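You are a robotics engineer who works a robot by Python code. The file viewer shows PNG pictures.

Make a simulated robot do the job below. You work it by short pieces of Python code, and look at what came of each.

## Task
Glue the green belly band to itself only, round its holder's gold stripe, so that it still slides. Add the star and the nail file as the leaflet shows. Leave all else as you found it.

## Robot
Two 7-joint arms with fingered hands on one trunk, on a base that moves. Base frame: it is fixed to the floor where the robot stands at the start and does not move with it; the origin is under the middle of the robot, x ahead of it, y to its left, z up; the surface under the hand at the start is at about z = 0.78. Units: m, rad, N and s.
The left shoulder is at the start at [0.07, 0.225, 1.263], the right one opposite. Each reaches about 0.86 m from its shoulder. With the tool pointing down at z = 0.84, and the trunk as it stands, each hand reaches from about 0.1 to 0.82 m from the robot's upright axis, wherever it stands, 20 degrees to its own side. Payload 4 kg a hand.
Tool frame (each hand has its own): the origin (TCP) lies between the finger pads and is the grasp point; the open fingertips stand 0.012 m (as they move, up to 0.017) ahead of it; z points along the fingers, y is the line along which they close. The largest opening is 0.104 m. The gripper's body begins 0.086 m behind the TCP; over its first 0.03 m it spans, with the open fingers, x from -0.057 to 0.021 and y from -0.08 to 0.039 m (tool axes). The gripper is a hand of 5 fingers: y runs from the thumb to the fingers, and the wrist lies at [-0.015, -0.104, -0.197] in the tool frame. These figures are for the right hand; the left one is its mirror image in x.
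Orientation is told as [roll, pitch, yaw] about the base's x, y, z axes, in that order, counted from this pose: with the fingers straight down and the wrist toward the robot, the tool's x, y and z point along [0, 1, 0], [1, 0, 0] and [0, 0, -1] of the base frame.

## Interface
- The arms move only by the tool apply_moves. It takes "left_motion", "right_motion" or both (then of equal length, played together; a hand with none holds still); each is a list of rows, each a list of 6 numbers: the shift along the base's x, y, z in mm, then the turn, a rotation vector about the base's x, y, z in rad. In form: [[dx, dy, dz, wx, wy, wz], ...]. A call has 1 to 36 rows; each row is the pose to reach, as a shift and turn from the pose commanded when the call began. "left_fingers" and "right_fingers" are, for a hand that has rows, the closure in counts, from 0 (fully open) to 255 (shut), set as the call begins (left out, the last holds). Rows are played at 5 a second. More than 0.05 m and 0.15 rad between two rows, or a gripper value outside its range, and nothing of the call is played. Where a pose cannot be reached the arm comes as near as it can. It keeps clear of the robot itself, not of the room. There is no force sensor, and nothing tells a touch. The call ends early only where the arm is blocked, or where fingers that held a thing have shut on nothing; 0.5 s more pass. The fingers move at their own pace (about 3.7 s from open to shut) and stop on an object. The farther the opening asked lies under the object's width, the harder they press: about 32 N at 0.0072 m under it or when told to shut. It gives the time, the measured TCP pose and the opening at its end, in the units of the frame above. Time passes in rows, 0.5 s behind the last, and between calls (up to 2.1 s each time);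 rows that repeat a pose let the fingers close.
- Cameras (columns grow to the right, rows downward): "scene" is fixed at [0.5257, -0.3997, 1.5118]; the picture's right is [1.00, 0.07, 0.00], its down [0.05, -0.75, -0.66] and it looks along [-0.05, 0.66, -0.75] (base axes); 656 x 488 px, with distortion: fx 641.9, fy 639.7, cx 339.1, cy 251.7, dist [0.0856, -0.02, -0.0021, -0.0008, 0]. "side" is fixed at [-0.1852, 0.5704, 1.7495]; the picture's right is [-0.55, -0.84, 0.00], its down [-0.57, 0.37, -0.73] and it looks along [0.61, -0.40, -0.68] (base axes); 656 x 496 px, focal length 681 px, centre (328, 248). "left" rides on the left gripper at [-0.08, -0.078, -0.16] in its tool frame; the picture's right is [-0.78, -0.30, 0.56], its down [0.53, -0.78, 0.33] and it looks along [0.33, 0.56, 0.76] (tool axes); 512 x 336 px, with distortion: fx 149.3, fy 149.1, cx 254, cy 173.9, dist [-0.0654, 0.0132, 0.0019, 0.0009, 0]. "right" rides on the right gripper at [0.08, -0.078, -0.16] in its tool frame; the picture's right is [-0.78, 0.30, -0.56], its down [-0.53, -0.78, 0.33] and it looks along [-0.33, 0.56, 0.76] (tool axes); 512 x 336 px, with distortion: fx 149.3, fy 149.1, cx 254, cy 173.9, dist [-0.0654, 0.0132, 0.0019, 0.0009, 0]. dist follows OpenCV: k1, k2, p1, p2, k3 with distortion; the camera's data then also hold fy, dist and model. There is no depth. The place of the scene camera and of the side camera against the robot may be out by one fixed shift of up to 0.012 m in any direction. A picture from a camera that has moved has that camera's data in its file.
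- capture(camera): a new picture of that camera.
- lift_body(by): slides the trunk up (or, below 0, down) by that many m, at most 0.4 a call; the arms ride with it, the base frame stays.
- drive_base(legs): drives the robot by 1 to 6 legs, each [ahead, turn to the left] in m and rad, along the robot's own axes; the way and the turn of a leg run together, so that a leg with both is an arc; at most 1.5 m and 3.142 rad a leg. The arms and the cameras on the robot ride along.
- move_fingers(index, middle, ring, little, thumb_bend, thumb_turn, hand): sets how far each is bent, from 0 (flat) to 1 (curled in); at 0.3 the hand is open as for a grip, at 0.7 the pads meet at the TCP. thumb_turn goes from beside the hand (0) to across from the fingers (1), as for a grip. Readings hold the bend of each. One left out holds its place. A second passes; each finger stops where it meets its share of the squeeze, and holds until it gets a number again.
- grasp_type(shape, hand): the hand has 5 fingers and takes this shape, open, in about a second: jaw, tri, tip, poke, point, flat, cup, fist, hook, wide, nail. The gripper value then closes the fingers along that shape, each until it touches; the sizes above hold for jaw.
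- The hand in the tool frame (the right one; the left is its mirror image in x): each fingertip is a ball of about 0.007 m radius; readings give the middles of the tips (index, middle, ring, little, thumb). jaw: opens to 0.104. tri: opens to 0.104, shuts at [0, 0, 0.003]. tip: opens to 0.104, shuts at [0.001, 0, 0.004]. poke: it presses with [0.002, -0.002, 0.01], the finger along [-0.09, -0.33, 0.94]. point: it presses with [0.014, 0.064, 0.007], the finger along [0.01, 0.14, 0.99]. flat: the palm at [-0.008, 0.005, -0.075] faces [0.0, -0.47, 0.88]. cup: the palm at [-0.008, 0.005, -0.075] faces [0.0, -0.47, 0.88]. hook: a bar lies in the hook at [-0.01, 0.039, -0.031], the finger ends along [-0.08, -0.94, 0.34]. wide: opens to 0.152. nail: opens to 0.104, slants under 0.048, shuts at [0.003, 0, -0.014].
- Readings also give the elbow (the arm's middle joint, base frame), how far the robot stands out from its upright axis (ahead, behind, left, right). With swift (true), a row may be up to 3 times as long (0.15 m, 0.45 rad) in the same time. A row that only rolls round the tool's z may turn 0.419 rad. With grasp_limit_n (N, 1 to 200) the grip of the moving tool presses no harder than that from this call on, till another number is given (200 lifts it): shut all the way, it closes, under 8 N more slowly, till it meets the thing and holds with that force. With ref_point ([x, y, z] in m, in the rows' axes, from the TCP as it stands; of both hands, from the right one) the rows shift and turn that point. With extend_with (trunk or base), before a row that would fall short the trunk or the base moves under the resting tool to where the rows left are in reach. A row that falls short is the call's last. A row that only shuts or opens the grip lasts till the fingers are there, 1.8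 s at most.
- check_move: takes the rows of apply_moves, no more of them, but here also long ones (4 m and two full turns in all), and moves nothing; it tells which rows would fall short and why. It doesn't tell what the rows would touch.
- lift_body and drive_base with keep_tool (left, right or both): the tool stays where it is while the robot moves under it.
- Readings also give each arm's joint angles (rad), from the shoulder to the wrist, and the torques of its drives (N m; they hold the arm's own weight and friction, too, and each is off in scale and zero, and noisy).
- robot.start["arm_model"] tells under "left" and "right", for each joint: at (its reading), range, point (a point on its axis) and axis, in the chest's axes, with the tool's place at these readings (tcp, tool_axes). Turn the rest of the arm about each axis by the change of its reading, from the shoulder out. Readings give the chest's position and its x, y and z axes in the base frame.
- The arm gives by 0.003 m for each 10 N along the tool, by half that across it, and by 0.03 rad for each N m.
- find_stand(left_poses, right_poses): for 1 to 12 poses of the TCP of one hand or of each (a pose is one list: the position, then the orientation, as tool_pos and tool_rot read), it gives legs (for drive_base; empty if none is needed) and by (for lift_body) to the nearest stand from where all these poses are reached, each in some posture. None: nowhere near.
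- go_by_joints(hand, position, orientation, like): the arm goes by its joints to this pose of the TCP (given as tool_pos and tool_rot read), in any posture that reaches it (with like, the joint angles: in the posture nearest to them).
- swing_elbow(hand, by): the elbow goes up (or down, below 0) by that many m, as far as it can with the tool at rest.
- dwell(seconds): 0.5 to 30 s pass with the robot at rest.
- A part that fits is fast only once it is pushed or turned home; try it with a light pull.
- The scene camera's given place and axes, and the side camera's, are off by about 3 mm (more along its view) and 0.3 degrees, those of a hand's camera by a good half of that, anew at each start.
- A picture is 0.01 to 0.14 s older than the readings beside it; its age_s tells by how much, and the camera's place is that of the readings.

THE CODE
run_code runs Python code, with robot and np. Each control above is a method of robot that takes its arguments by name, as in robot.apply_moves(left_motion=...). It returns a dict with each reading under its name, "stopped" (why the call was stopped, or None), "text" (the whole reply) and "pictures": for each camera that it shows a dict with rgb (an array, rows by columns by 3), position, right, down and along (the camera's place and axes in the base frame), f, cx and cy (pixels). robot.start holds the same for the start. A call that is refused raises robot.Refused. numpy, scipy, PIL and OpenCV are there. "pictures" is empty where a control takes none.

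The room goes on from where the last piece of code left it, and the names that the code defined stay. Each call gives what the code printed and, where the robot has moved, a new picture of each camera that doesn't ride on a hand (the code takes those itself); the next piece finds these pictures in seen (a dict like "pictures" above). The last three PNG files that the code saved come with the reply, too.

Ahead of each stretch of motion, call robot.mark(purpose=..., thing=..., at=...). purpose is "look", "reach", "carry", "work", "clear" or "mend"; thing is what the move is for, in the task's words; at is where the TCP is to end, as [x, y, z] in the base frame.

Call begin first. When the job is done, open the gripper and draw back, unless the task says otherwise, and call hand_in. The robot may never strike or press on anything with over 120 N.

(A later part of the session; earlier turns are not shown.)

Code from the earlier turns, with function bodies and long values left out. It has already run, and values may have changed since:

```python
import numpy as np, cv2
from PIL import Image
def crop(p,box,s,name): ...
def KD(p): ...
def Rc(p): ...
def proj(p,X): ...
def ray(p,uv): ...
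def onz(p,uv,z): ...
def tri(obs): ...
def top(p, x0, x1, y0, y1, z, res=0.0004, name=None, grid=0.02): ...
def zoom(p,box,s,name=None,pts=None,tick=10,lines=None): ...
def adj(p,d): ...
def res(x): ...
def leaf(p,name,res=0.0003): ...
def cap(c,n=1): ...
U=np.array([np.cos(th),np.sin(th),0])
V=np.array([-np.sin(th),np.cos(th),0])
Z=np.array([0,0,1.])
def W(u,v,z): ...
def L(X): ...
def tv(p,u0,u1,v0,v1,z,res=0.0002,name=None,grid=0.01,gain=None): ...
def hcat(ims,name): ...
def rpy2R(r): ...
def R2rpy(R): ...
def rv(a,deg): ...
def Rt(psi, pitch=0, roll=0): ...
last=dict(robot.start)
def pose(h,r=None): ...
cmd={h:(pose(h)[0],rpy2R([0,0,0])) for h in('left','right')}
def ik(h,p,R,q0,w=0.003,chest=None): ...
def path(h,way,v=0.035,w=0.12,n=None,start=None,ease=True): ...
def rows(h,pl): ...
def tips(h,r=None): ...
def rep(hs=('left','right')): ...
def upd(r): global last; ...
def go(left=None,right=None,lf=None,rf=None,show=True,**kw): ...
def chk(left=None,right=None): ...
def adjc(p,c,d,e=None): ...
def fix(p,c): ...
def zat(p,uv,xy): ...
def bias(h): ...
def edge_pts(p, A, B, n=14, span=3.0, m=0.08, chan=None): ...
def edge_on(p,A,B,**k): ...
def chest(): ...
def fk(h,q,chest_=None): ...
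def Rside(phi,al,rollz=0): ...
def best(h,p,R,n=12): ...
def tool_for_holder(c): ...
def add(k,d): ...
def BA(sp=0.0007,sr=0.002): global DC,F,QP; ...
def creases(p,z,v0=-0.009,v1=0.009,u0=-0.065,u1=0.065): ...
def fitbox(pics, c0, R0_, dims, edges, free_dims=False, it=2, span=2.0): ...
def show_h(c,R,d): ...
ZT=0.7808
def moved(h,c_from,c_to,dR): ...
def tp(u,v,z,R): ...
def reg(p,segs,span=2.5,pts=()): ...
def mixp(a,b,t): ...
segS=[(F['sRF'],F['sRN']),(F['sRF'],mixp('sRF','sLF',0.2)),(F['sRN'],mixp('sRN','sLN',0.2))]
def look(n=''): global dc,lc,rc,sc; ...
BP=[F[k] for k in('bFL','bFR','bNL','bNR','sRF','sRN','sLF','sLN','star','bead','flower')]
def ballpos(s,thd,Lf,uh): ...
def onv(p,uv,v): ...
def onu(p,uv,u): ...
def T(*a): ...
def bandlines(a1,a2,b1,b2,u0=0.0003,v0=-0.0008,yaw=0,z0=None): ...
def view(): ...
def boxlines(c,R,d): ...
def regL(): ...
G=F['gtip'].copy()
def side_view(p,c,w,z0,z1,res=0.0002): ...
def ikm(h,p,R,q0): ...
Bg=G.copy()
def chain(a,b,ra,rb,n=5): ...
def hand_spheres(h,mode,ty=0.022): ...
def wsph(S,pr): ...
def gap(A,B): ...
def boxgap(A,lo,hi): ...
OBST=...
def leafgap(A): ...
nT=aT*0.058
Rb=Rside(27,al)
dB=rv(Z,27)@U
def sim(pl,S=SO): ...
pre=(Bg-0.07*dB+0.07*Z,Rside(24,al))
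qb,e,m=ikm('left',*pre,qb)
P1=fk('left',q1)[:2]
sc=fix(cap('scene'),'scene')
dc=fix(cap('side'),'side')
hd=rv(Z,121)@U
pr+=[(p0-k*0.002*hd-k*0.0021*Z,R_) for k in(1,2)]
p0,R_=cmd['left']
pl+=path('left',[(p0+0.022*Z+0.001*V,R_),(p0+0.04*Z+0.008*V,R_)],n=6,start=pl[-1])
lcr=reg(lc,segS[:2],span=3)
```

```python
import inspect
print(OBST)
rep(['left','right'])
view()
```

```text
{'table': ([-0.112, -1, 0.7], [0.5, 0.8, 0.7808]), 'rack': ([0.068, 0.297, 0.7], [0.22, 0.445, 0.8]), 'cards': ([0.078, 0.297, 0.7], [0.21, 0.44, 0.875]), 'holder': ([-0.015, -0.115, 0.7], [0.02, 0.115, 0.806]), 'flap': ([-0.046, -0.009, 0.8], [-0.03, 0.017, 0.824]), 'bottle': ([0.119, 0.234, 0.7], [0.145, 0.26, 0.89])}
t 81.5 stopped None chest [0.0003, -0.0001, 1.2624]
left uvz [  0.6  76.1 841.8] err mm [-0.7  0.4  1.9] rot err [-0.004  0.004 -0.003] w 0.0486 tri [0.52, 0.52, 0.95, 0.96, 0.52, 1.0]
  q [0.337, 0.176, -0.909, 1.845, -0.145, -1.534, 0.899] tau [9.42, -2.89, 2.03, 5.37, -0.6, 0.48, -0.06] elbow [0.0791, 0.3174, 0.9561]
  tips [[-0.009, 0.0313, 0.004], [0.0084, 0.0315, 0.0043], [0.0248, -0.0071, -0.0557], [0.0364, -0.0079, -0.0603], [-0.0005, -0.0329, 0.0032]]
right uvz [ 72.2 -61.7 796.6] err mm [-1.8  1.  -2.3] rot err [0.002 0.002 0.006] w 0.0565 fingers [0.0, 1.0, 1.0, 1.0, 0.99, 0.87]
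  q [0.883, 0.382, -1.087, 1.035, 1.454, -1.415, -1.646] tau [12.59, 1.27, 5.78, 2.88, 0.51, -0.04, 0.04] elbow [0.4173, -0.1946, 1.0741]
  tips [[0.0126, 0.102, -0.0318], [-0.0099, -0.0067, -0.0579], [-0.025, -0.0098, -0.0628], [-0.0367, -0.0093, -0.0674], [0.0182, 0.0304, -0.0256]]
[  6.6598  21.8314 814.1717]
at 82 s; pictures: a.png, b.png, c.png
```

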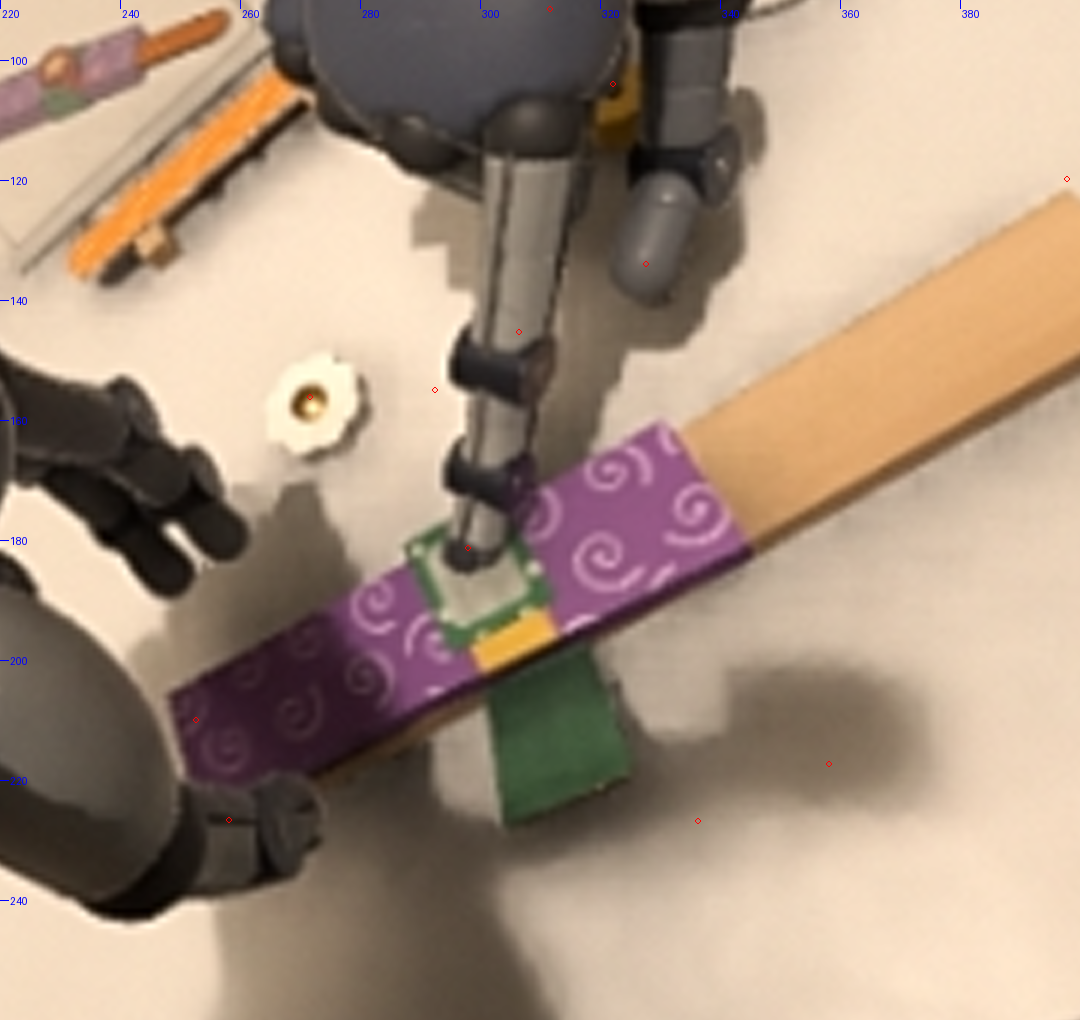

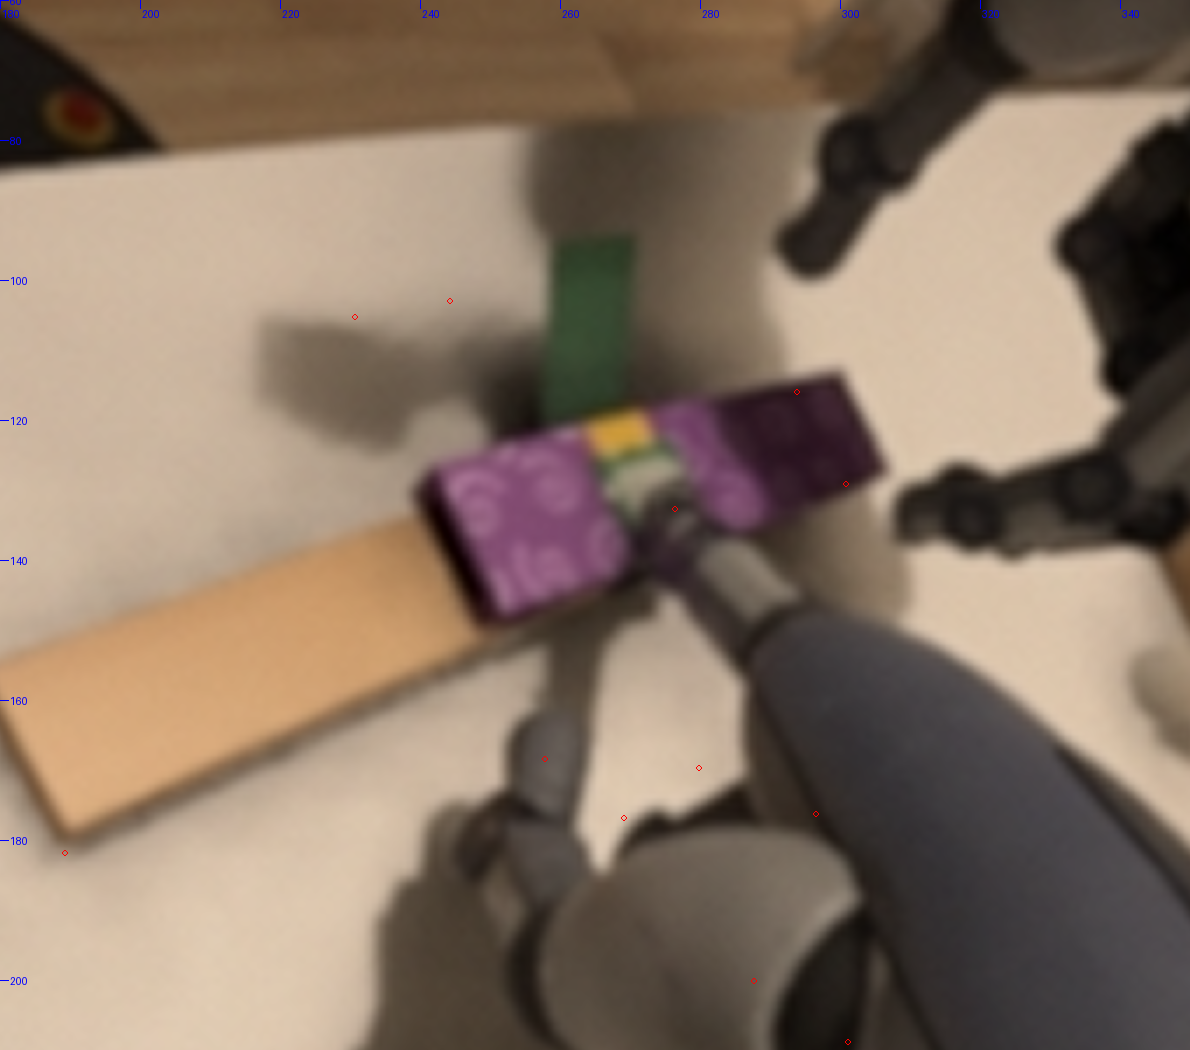

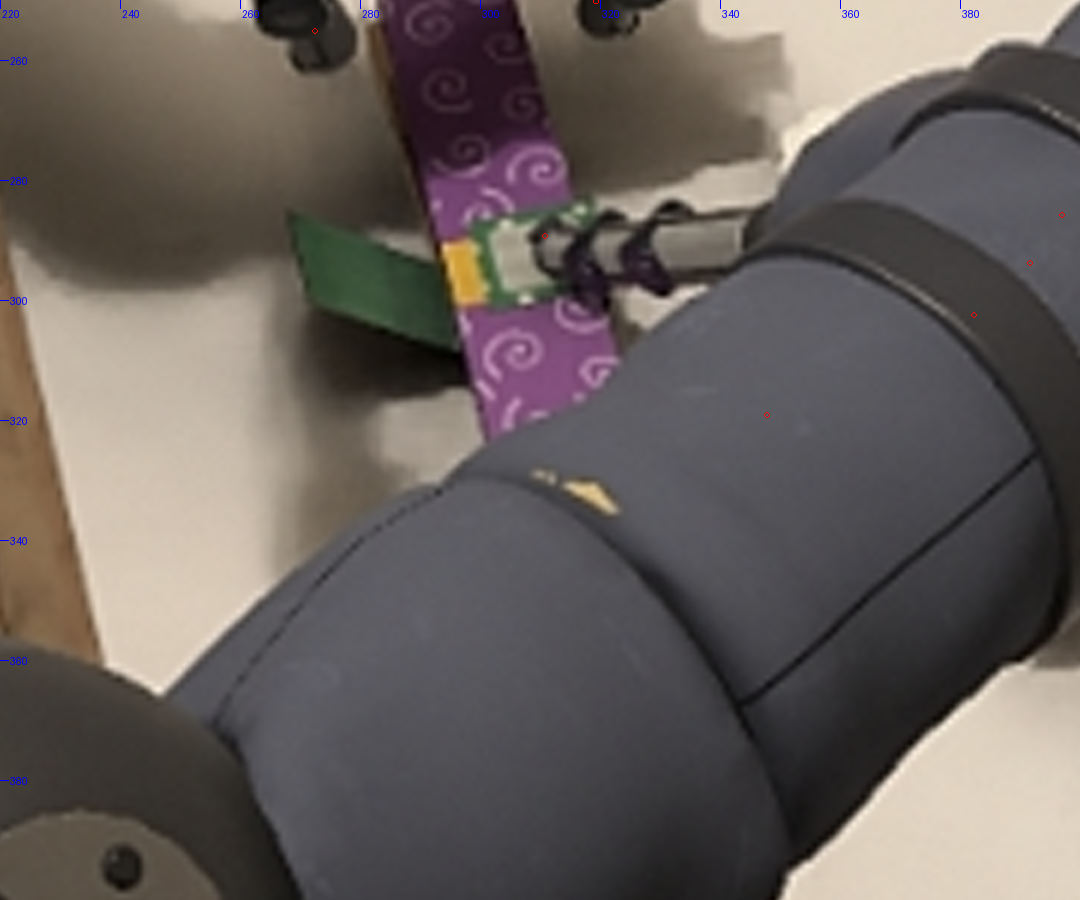

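```python
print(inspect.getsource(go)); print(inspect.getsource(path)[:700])
SR=wsph(hand_spheres('right','flat'),pose('right'))
OBST['flap']=([-0.051,0.009,0.8],[-0.033,0.037,0.825])
OBST['holder']=([-0.017,-0.028,0.7],[0.02,0.115,0.807])
print(L(P1[0]),R2rpy(P1[1]),L(pre[0]),L(Bg),nT,qb)
pl=path('left',[(W(0.03,0.11,0.88),Rt(0)),P1],v=0.025,w=0.1)
print(len(pl)); sim(pl)
Image.fromarray(sc['rgb']).save('a.png'); Image.fromarray(dc['rgb']).save('b.png'); Image.fromarray(lc['rgb']).resize((1024,672)).save('c.png')
```

```text
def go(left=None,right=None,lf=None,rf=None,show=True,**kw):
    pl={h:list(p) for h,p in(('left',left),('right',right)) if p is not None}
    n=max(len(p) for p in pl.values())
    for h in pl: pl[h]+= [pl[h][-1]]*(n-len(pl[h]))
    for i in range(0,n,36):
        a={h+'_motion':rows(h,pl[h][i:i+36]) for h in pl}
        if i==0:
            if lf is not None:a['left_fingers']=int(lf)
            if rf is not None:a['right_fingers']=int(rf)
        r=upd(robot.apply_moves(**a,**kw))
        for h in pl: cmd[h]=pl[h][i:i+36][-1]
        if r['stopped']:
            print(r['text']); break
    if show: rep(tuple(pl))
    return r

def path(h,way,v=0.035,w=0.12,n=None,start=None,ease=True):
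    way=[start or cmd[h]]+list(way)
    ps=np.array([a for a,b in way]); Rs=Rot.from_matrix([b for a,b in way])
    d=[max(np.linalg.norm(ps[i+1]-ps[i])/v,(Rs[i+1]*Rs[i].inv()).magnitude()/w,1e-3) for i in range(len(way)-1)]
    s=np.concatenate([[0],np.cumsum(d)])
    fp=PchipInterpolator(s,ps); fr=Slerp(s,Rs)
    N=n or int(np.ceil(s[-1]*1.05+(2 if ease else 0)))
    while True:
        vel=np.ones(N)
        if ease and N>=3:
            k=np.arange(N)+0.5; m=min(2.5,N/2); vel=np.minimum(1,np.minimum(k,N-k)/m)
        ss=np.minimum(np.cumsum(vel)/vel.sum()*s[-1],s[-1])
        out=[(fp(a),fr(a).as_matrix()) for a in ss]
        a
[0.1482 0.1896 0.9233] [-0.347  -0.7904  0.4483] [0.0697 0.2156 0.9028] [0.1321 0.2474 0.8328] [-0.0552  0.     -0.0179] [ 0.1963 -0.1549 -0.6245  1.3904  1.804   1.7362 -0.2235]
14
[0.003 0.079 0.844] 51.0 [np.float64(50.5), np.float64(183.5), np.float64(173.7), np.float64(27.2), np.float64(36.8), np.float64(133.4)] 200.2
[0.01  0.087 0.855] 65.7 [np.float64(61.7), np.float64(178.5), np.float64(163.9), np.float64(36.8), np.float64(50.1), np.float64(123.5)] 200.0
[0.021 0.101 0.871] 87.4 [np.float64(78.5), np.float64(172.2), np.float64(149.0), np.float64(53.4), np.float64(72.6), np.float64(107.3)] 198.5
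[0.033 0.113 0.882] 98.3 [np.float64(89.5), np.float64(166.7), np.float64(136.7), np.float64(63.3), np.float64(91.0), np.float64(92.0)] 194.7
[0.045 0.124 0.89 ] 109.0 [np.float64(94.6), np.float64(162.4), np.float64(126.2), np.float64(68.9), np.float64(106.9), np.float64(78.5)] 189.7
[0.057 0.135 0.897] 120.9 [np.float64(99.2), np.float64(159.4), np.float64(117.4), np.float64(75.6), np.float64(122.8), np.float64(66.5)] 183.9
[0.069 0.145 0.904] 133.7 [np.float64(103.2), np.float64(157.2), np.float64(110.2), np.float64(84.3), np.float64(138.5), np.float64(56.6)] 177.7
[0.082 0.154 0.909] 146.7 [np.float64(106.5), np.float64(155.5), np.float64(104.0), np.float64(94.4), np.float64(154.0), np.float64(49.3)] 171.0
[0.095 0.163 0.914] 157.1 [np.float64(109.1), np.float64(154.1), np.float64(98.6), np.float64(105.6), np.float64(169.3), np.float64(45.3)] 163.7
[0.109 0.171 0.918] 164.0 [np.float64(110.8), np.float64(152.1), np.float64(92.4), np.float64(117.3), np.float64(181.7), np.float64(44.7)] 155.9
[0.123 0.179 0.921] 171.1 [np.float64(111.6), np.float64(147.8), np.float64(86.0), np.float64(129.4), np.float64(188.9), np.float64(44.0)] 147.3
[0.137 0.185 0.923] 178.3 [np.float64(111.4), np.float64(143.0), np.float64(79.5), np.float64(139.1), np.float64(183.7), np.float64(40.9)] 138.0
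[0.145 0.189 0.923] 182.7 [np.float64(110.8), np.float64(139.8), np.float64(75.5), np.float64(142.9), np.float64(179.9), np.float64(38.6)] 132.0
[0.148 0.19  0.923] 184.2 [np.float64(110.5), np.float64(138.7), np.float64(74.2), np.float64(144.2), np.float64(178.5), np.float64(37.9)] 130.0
at 82 s; pictures: a.png, b.png, c.png
```

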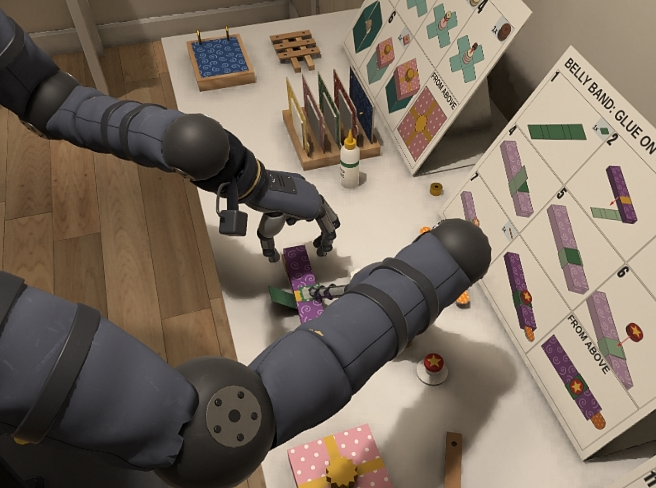

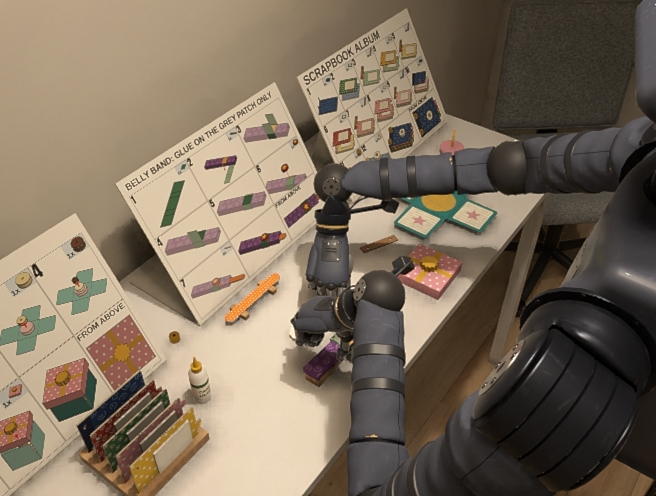

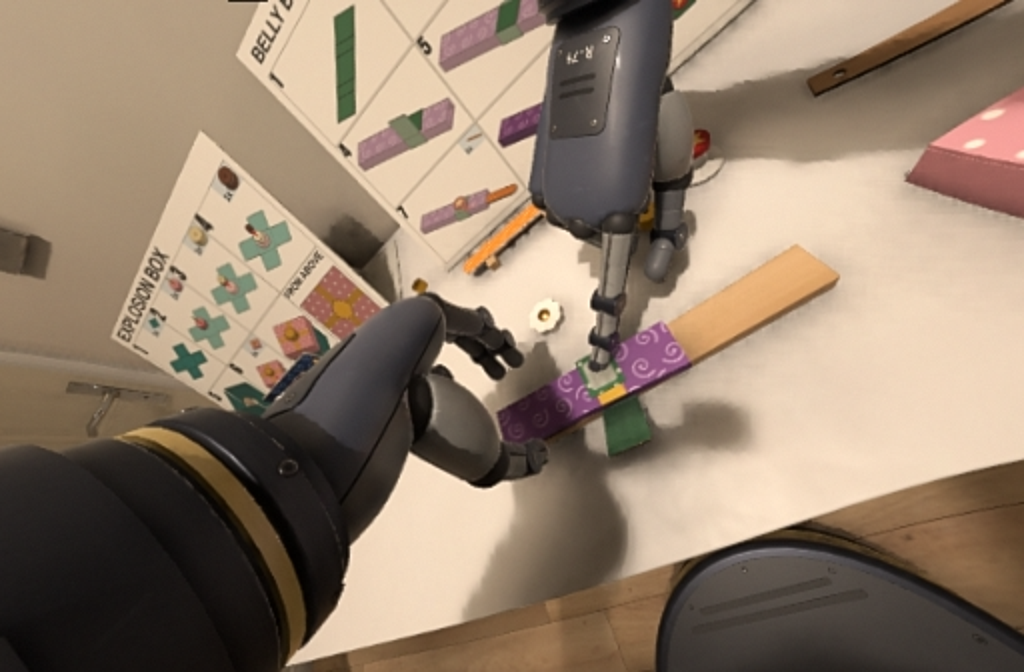

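```python
robot.mark(purpose='reach',thing='glue bottle',at=[float(x) for x in Bg])
go(left=pl)
q=np.array(last['left_joint angles'])
for s in np.linspace(0,1,9):
    p_,R_,_=fk('left',q+(qb-q)*s); sim([(p_,R_)])
rep(['right'])
look()
zoom(sc,(220,250,400,400),6,'c.png',tick=20,pts=list(tips('right')))
```

```text
t 84.8 stopped None chest [0.0006, -0.0004, 1.2626]
left uvz [149.  188.7 923. ] err mm [ 0.8 -0.8 -0.3] rot err [ 0.001  0.003 -0.001] w 0.0486 tri [0.52, 0.52, 0.95, 0.96, 0.52, 1.0]
  q [0.143, 0.377, -0.499, 1.754, -0.593, -0.403, 1.232] tau [8.41, 1.54, 2.84, 6.48, -0.37, 0.74, -0.08] elbow [-0.0014, 0.3652, 0.9601]
  tips [[-0.009, 0.0313, 0.004], [0.0084, 0.0315, 0.0043], [0.0248, -0.0071, -0.0557], [0.0364, -0.0079, -0.0603], [-0.0005, -0.0329, 0.0032]]
[0.148 0.189 0.923] 183.4 [np.float64(110.7), np.float64(139.4), np.float64(75.2), np.float64(143.9), np.float64(177.9), np.float64(38.3)] 130.1
[0.129 0.109 0.941] 109.6 [np.float64(128.0), np.float64(165.1), np.float64(113.6), np.float64(126.3), np.float64(166.5), np.float64(77.0)] 154.0
[0.112 0.06  0.988] 92.5 [np.float64(131.6), np.float64(174.1), np.float64(135.1), np.float64(134.4), np.float64(164.8), np.float64(115.4)] 185.7
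[0.104 0.051 1.043] 101.8 [np.float64(125.3), np.float64(180.8), np.float64(145.6), np.float64(117.4), np.float64(145.5), np.float64(136.3)] 214.7
[0.107 0.079 1.083] 132.1 [np.float64(120.7), np.float64(192.2), np.float64(160.7), np.float64(104.5), np.float64(123.6), np.float64(144.2)] 230.2
[0.116 0.129 1.09 ] 133.7 [np.float64(117.9), np.float64(208.0), np.float64(171.4), np.float64(97.3), np.float64(104.0), np.float64(137.0)] 228.1
[0.12  0.18  1.055] 118.7 [np.float64(117.0), np.float64(198.0), np.float64(131.8), np.float64(96.4), np.float64(88.4), np.float64(104.4)] 215.3
[0.108 0.214 0.986] 108.0 [np.float64(118.1), np.float64(143.7), np.float64(81.4), np.float64(98.2), np.float64(79.0), np.float64(52.9)] 200.6
[0.07  0.216 0.902] 100.6 [np.float64(78.5), np.float64(98.4), np.float64(50.7), np.float64(80.1), np.float64(77.7), np.float64(49.6)] 187.9
t 84.8 stopped None chest [0.0006, -0.0004, 1.2626]
right uvz [ 72.5 -62.6 798.7] err mm [-1.5  0.  -0.2] rot err [0.009 0.012 0.003] w 0.054 fingers [0.0, 1.0, 1.0, 1.0, 0.99, 0.87]
  q [0.885, 0.382, -1.082, 1.028, 1.463, -1.421, -1.653] tau [11.53, 0.98, 5.16, 3.04, 0.44, 0.0, 0.0] elbow [0.415, -0.1938, 1.0732]
  tips [[0.0122, 0.0994, -0.0279], [-0.0099, -0.0067, -0.0579], [-0.025, -0.0098, -0.0628], [-0.0367, -0.0093, -0.0674], [0.0182, 0.0304, -0.0256]]
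at 86 s; pictures: scene, side, c.png
```

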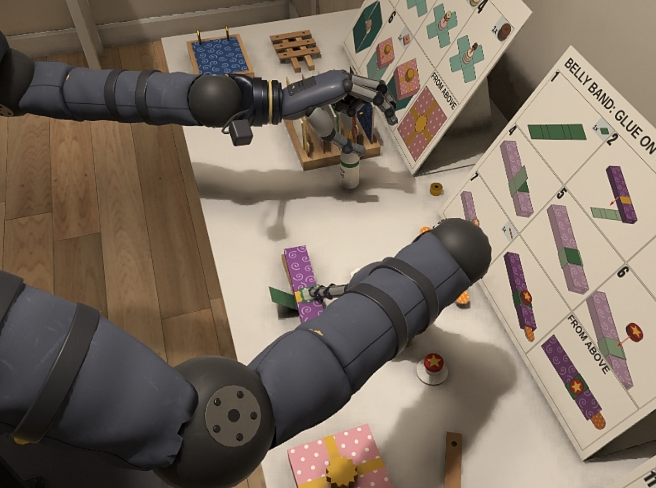

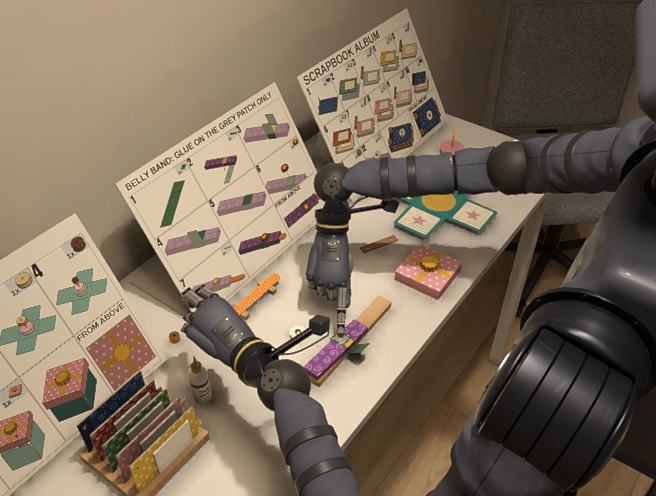

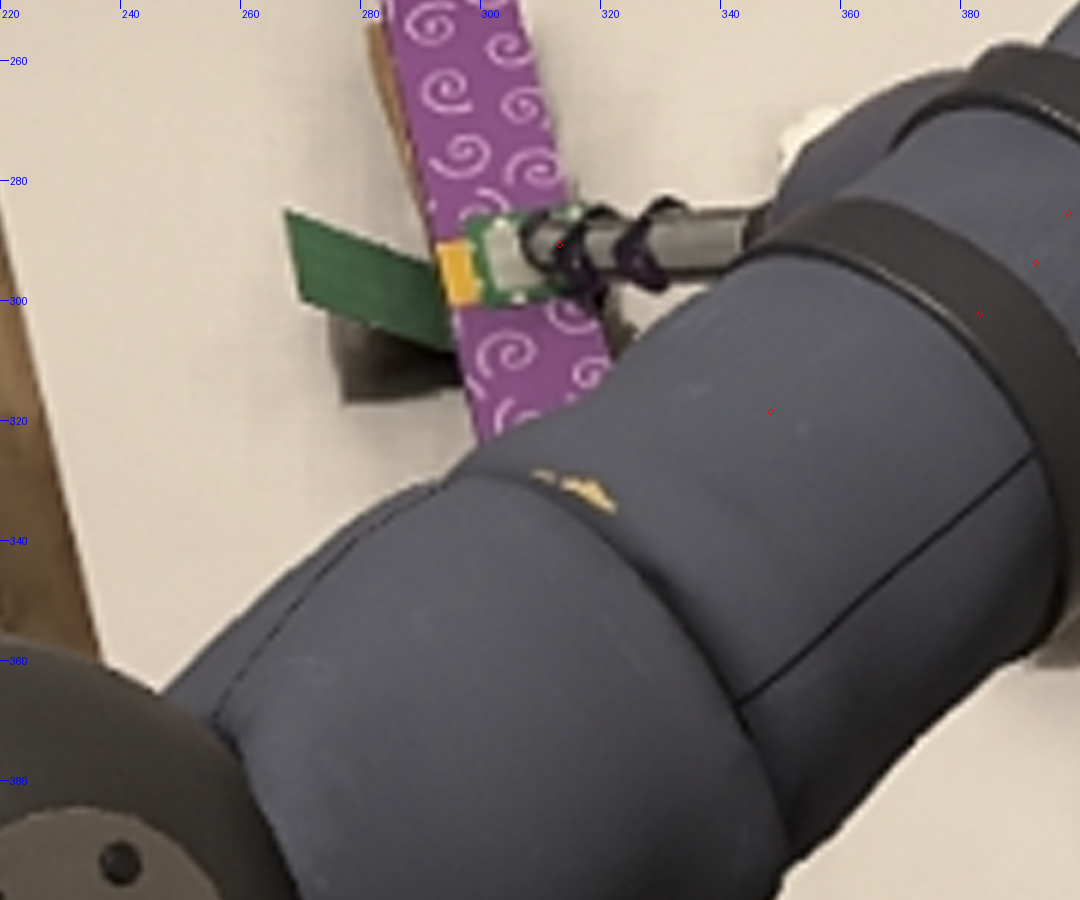

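```python
r=upd(robot.go_by_joints(hand='left',position=[float(x) for x in pre[0]],orientation=[float(x) for x in R2rpy(pre[1])],like=[float(x) for x in qb]))
print(r['text'][:400])
cmd['left']=pre
rep()
look()
zoom(sc,(220,250,400,400),6,'c.png',tick=20,pts=list(tips('right')))
bl=[[G,np.r_[G[:2],ZT]]]
zoom(lc,(150,50,400,260),4,'a.png',tick=20,pts=[G]+list(tips('left')),lines=bl)
```

```text
clock: 89.6
left_tool_pos: [0.4416, 0.331, 0.9024]
left_tool_rot: [-1.258, 0.003, 2.353]
left_width: 0.0486
left_shape: tri
left_bend: [0.52, 0.51, 0.95, 0.96, 0.52, 1.0]
left_fingertips: [[-0.009, 0.0313, 0.004], [0.0084, 0.0315, 0.0043], [0.0248, -0.0071, -0.0557], [0.0364, -0.0079, -0.0603], [-0.0005, -0.0329, 0.0032]]
left_joint angles: [0.3, -0.035, -0.819, 1.393, 2.012, 1.894, -0.164]
left_j
t 89.6 stopped None chest [-0.0002, -0.0005, 1.2634]
left uvz [ 69.4 215.  902.4] err mm [-0.3 -0.6 -0.4] rot err [-0.001 -0.003 -0.002] w 0.0486 tri [0.52, 0.51, 0.95, 0.96, 0.52, 1.0]
  q [0.3, -0.035, -0.819, 1.393, 2.012, 1.894, -0.164] tau [9.25, -4.99, 0.67, 5.86, -1.04, -0.02, -0.16] elbow [0.0954, 0.2527, 0.953]
  tips [[-0.009, 0.0313, 0.004], [0.0084, 0.0315, 0.0043], [0.0248, -0.0071, -0.0557], [0.0364, -0.0079, -0.0603], [-0.0005, -0.0329, 0.0032]]
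right uvz [ 71.3 -61.6 797. ] err mm [-2.7  1.  -1.9] rot err [0.009 0.012 0.003] w 0.0516 fingers [0.0, 1.0, 1.0, 1.0, 0.99, 0.87]
  q [0.883, 0.382, -1.082, 1.03, 1.463, -1.419, -1.651] tau [11.52, 1.57, 4.93, 2.28, -0.02, -0.01, -0.18] elbow [0.415, -0.1938, 1.0732]
  tips [[0.0117, 0.0971, -0.0256], [-0.0099, -0.0067, -0.0579], [-0.025, -0.0098, -0.0628], [-0.0367, -0.0093, -0.0674], [0.0182, 0.0304, -0.0256]]
at 90 s; pictures: scene, side, c.png, a.png
```

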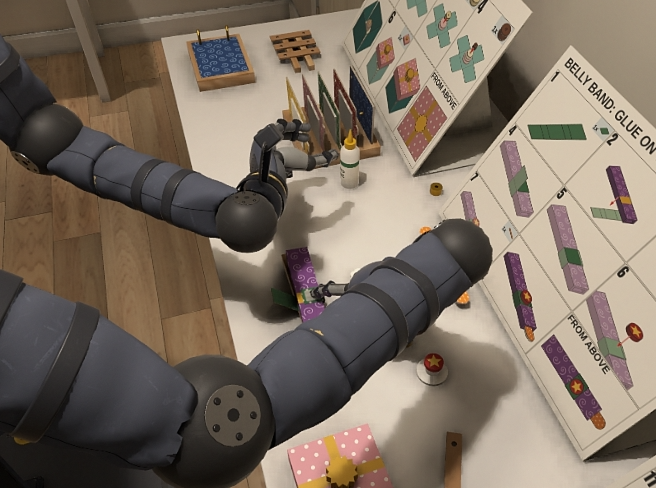

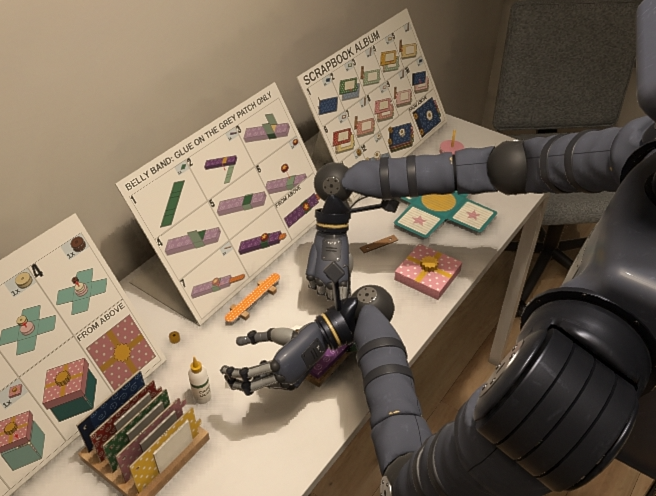

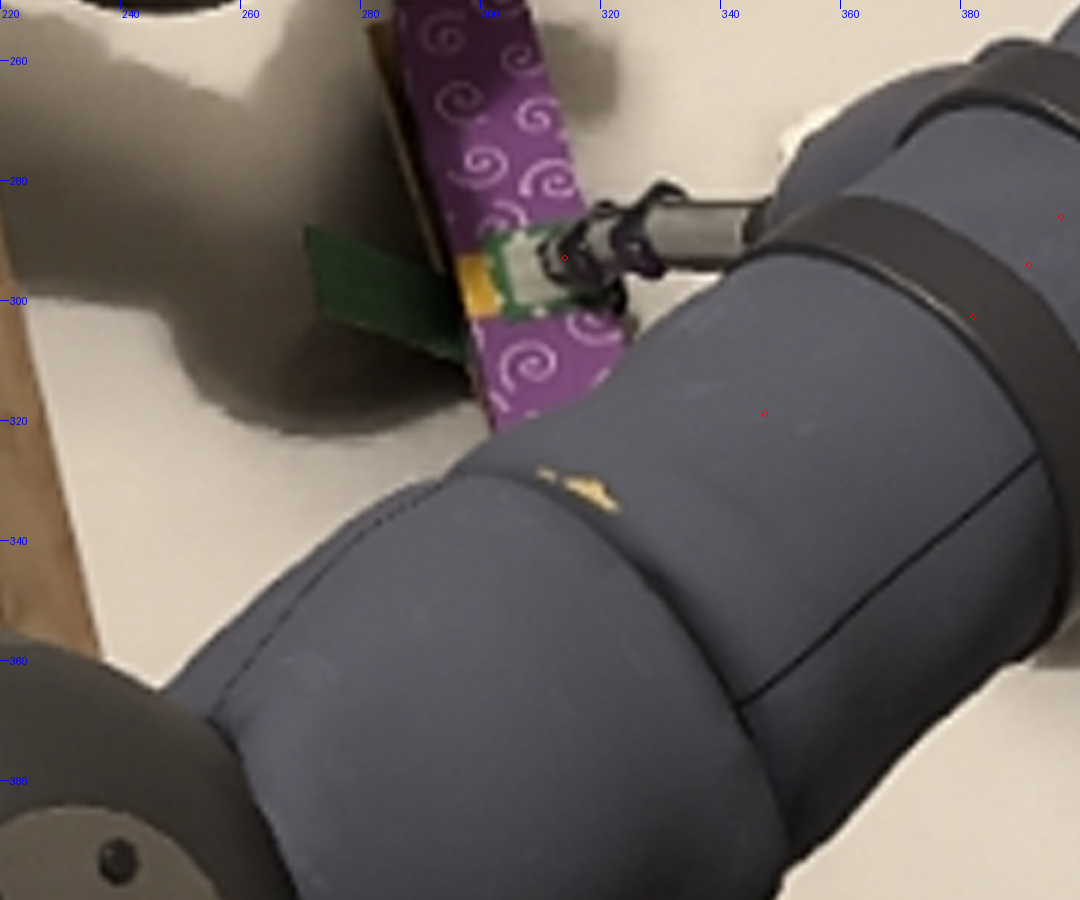

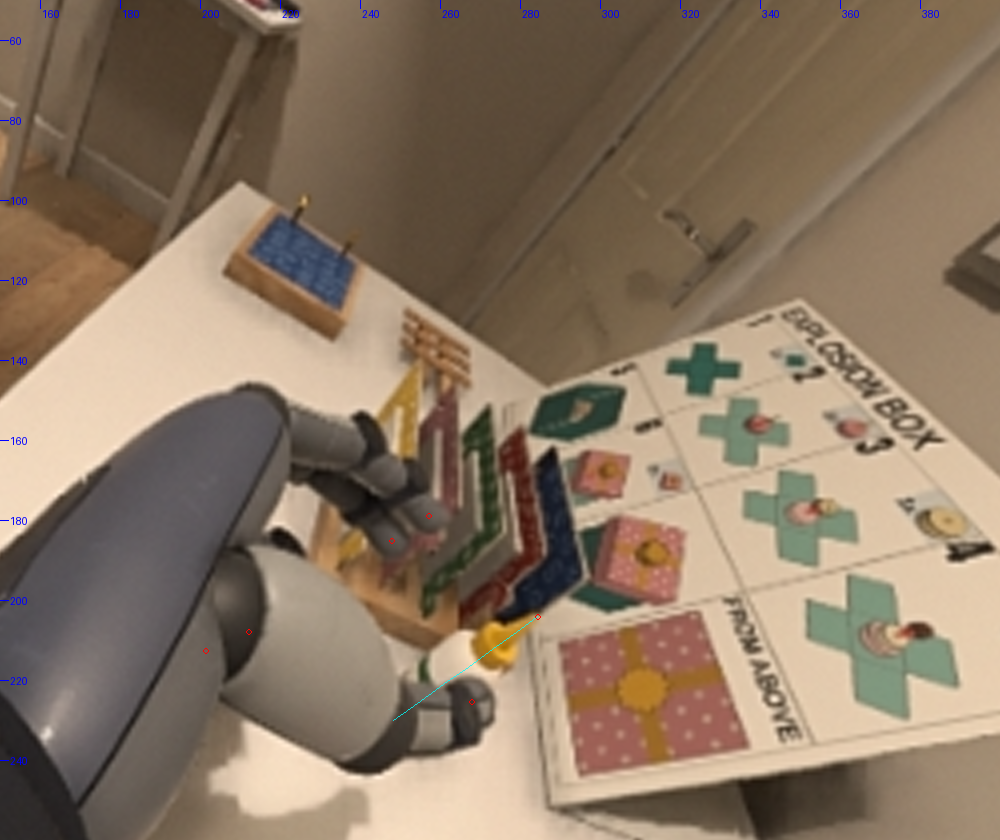

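```python
print(L(tips('right')[0])*1000)
zoom(rc,(210,80,330,190),9,'b.png',tick=10,pts=list(tips('right'))+BP)
zoom(dc,(300,260,400,380),8,'a.png',tick=20,pts=list(tips('right')))
tv(sc,-0.07,0.06,-0.04,0.12,0.807,res=0.00016,name='c.png')
```

```text
[  9.8537  17.4894 810.2943]
at 90 s; pictures: b.png, a.png, c.png
```

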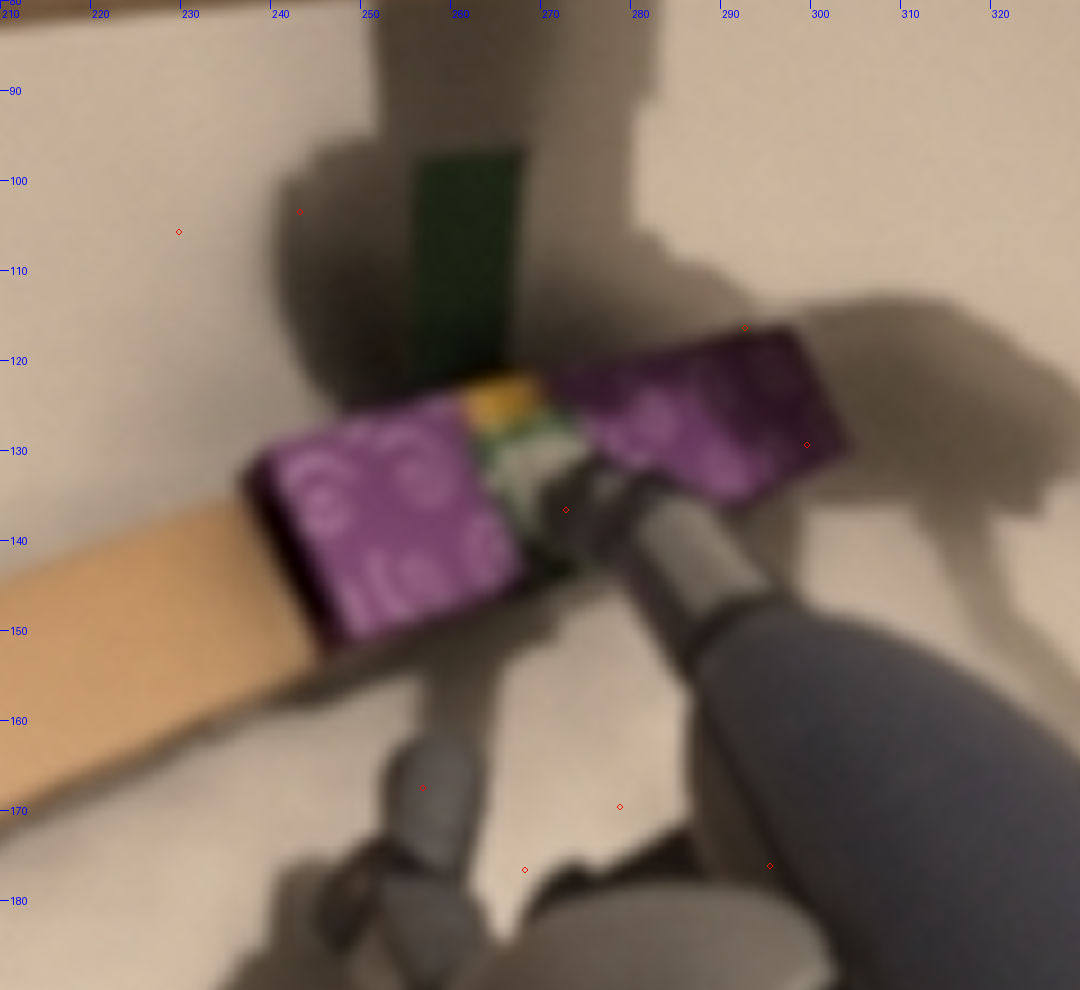

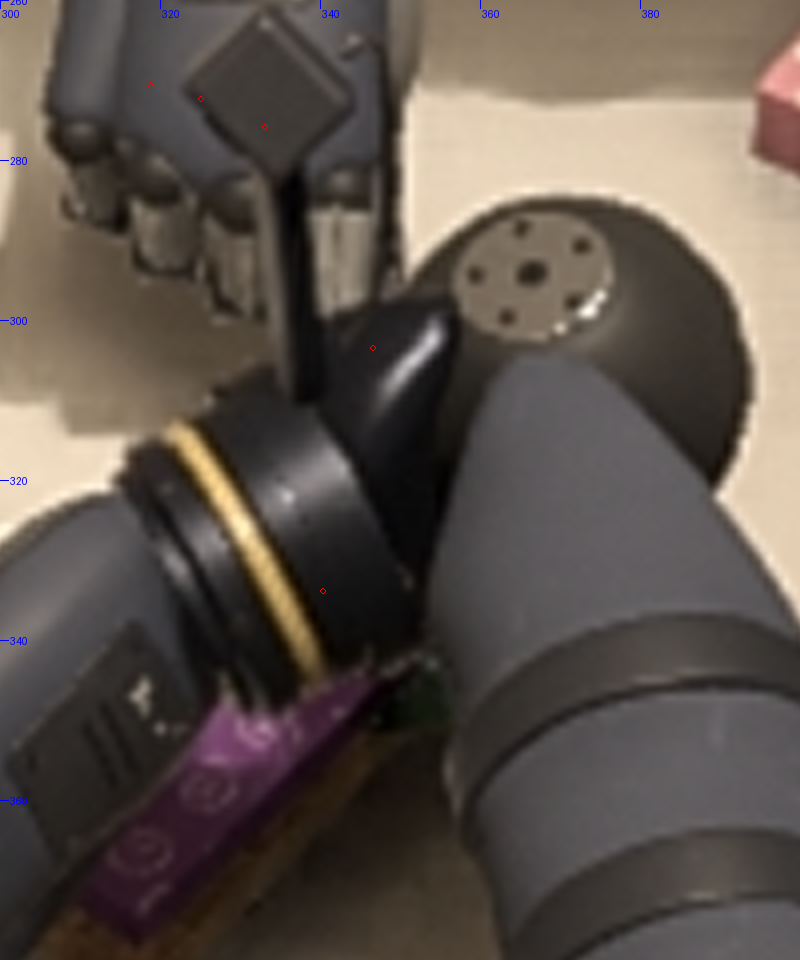

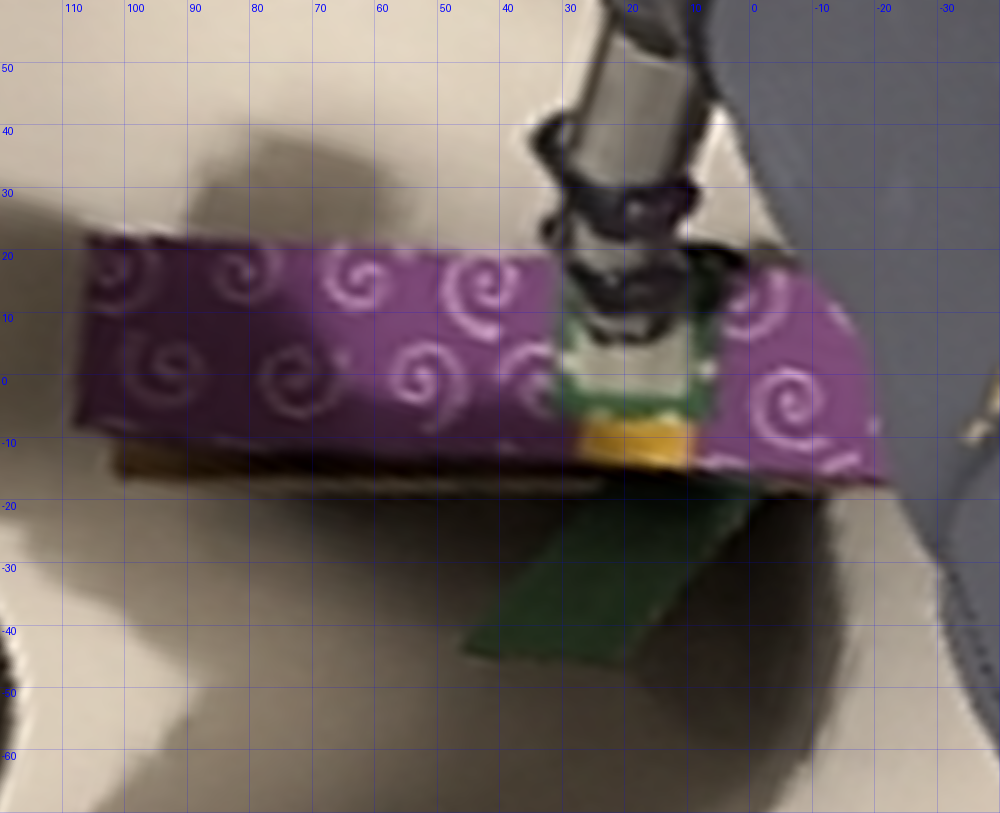

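```python
def botlines(tip,ax):
    ax=ax/np.linalg.norm(ax); e1=np.cross(ax,[0.3,0.5,0.1]); e1/=np.linalg.norm(e1); e2=np.cross(ax,e1)
    out=[[tip,tip-0.109*ax]]
    for d,r in((0.109,0.015),(0.039,0.015),(0.025,0.009)):
        out.append([tip-d*ax+r*(np.cos(a)*e1+np.sin(a)*e2) for a in np.linspace(0,2*np.pi,17)])
    return out
bl=botlines(G,Z)
a=zoom(lc,(240,190,300,245),12,None,tick=10,pts=[G],lines=bl[1:])
b=zoom(sc,(325,122,375,195),9,None,tick=10,pts=[G],lines=bl[1:])
c=zoom(dc,(175,345,225,410),10,None,tick=10,pts=[G],lines=bl[1:])
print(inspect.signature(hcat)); hcat([a,b,c]).save('a.png') if True else None
print(L(Bg),dB, Rb[:,2])
pl=path('left',[(Bg-0.04*dB+0.012*Z,Rb),(Bg,Rb)],v=0.02)
sim(pl); chk(left=pl)
```

```text
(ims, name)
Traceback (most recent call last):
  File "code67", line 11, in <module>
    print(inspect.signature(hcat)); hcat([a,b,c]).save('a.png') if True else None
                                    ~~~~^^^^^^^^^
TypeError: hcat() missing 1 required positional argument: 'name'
at 90 s; pictures: none, as the robot has not moved
```

```python
hcat([a,b,c],'a.png')
print(L(Bg),dB, Rb[:,2])
pl=path('left',[(Bg-0.04*dB+0.012*Z,Rb),(Bg,Rb)],v=0.02)
sim(pl); chk(left=pl)
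```

```text
[0.1321 0.2474 0.8328] [0.6698 0.7426 0.    ] [ 0.637   0.7062 -0.309 ]
[0.07  0.216 0.898] 97.6 [np.float64(74.2), np.float64(95.1), np.float64(49.4), np.float64(75.8), np.float64(73.3), np.float64(48.6)] 185.5
[0.073 0.217 0.885] 85.3 [np.float64(60.7), np.float64(82.9), np.float64(44.9), np.float64(63.0), np.float64(59.6), np.float64(45.1)] 176.2
[0.08  0.221 0.865] 65.8 [np.float64(41.5), np.float64(65.2), np.float64(37.6), np.float64(45.5), np.float64(40.3), np.float64(37.7)] 160.0
[0.09  0.226 0.851] 49.3 [np.float64(27.0), np.float64(51.4), np.float64(31.9), np.float64(33.7), np.float64(26.2), np.float64(28.9)] 144.2
[0.101 0.232 0.842] 38.1 [np.float64(17.9), np.float64(41.2), np.float64(25.4), np.float64(24.7), np.float64(18.9), np.float64(18.4)] 129.7
[0.117 0.24  0.835] 31.9 [np.float64(11.4), np.float64(30.8), np.float64(15.7), np.float64(19.5), np.float64(19.6), np.float64(6.6)] 112.7
[0.128 0.245 0.833] 31.6 [np.float64(9.2), np.float64(25.1), np.float64(9.9), np.float64(20.4), np.float64(25.1), np.float64(6.0)] 101.9
[0.132 0.247 0.833] 32.3 [np.float64(8.9), np.float64(23.5), np.float64(8.0), np.float64(20.8), np.float64(27.8), np.float64(5.5)] 98.3
every row is in reach
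left fingertips at the last pose, as now bent (base frame): [[0.47, 0.409, 0.84], [0.466, 0.405, 0.824], [0.453, 0.334, 0.826], [0.448, 0.327, 0.817], [0.515, 0.364, 0.832]]
at 90 s; pictures: scene, side, a.png
```

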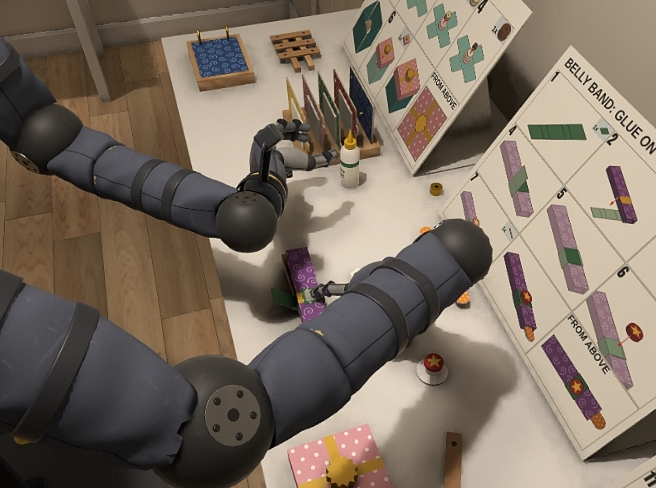

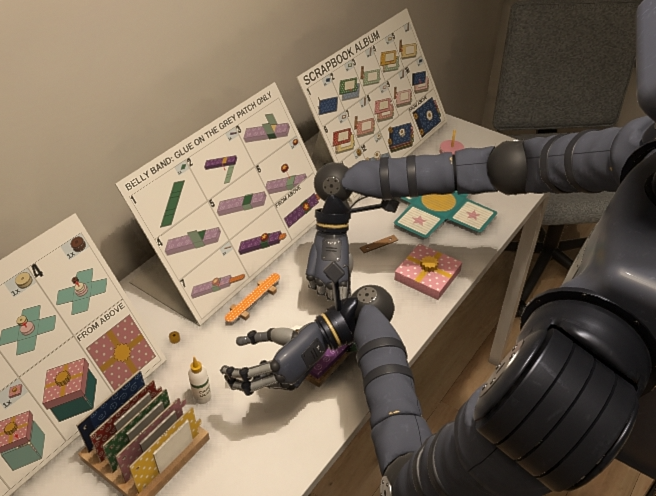

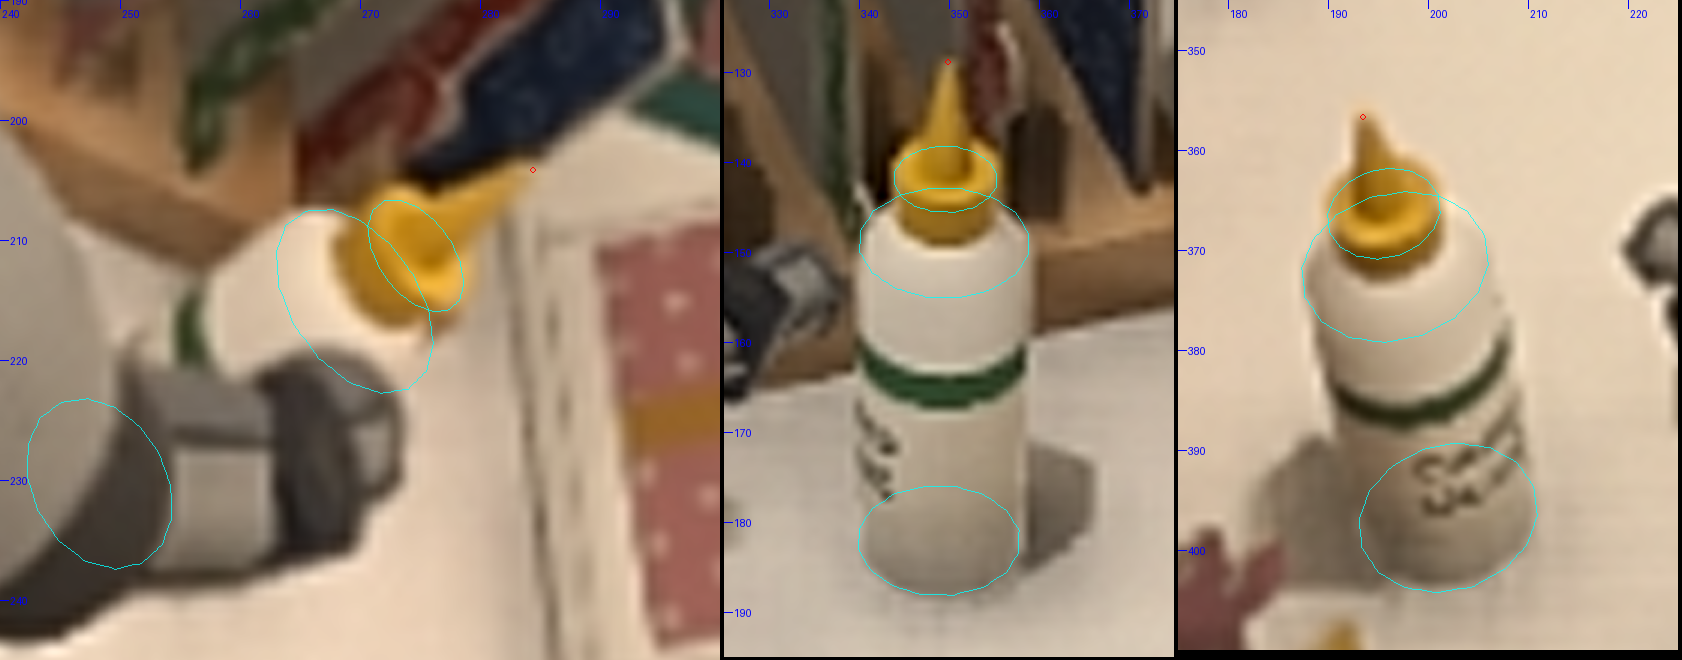

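```python
go(left=pl)
look()
a=zoom(lc,(220,140,330,250),7,None,tick=10,pts=[G]+list(tips('left')),lines=bl[1:])
b=zoom(sc,(310,122,390,205),8,None,tick=10,pts=[G]+list(tips('left')),lines=bl[1:])
c=zoom(dc,(165,340,245,420),8,None,tick=10,pts=[G]+list(tips('left')),lines=bl[1:])
hcat([a,b,c],'a.png')
rep(['right']); print(L(tips('right')[0])*1000)
```

```text
t 91.7 stopped None chest [0.0003, -0.0003, 1.2632]
left uvz [132.3 248.3 834. ] err mm [0.2 1.  1.2] rot err [-0.002 -0.002 -0.002] w 0.0486 tri [0.52, 0.51, 0.95, 0.96, 0.52, 1.0]
  q [0.567, -0.03, -1.007, 0.874, 2.403, 1.805, 0.201] tau [12.51, -3.46, 1.45, 4.76, -1.03, 0.45, -0.18] elbow [0.1689, 0.2777, 0.9911]
  tips [[-0.009, 0.0313, 0.004], [0.0084, 0.0315, 0.0043], [0.0248, -0.0071, -0.0557], [0.0364, -0.0079, -0.0603], [-0.0005, -0.0329, 0.0032]]
t 91.7 stopped None chest [0.0003, -0.0003, 1.2632]
right uvz [ 71.3 -63.4 797.2] err mm [-2.7 -0.7 -1.7] rot err [0.004 0.003 0.003] w 0.0545 fingers [0.0, 1.0, 1.0, 1.0, 0.99, 0.87]
  q [0.883, 0.382, -1.087, 1.033, 1.454, -1.414, -1.646] tau [12.56, 1.23, 5.73, 2.74, 0.53, -0.12, 0.03] elbow [0.415, -0.1938, 1.0732]
  tips [[0.0124, 0.0994, -0.0303], [-0.0099, -0.0067, -0.0579], [-0.025, -0.0098, -0.0628], [-0.0367, -0.0093, -0.0674], [0.0182, 0.0304, -0.0256]]
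[  7.6457  18.003  813.8337]
at 92 s; pictures: scene, side
```

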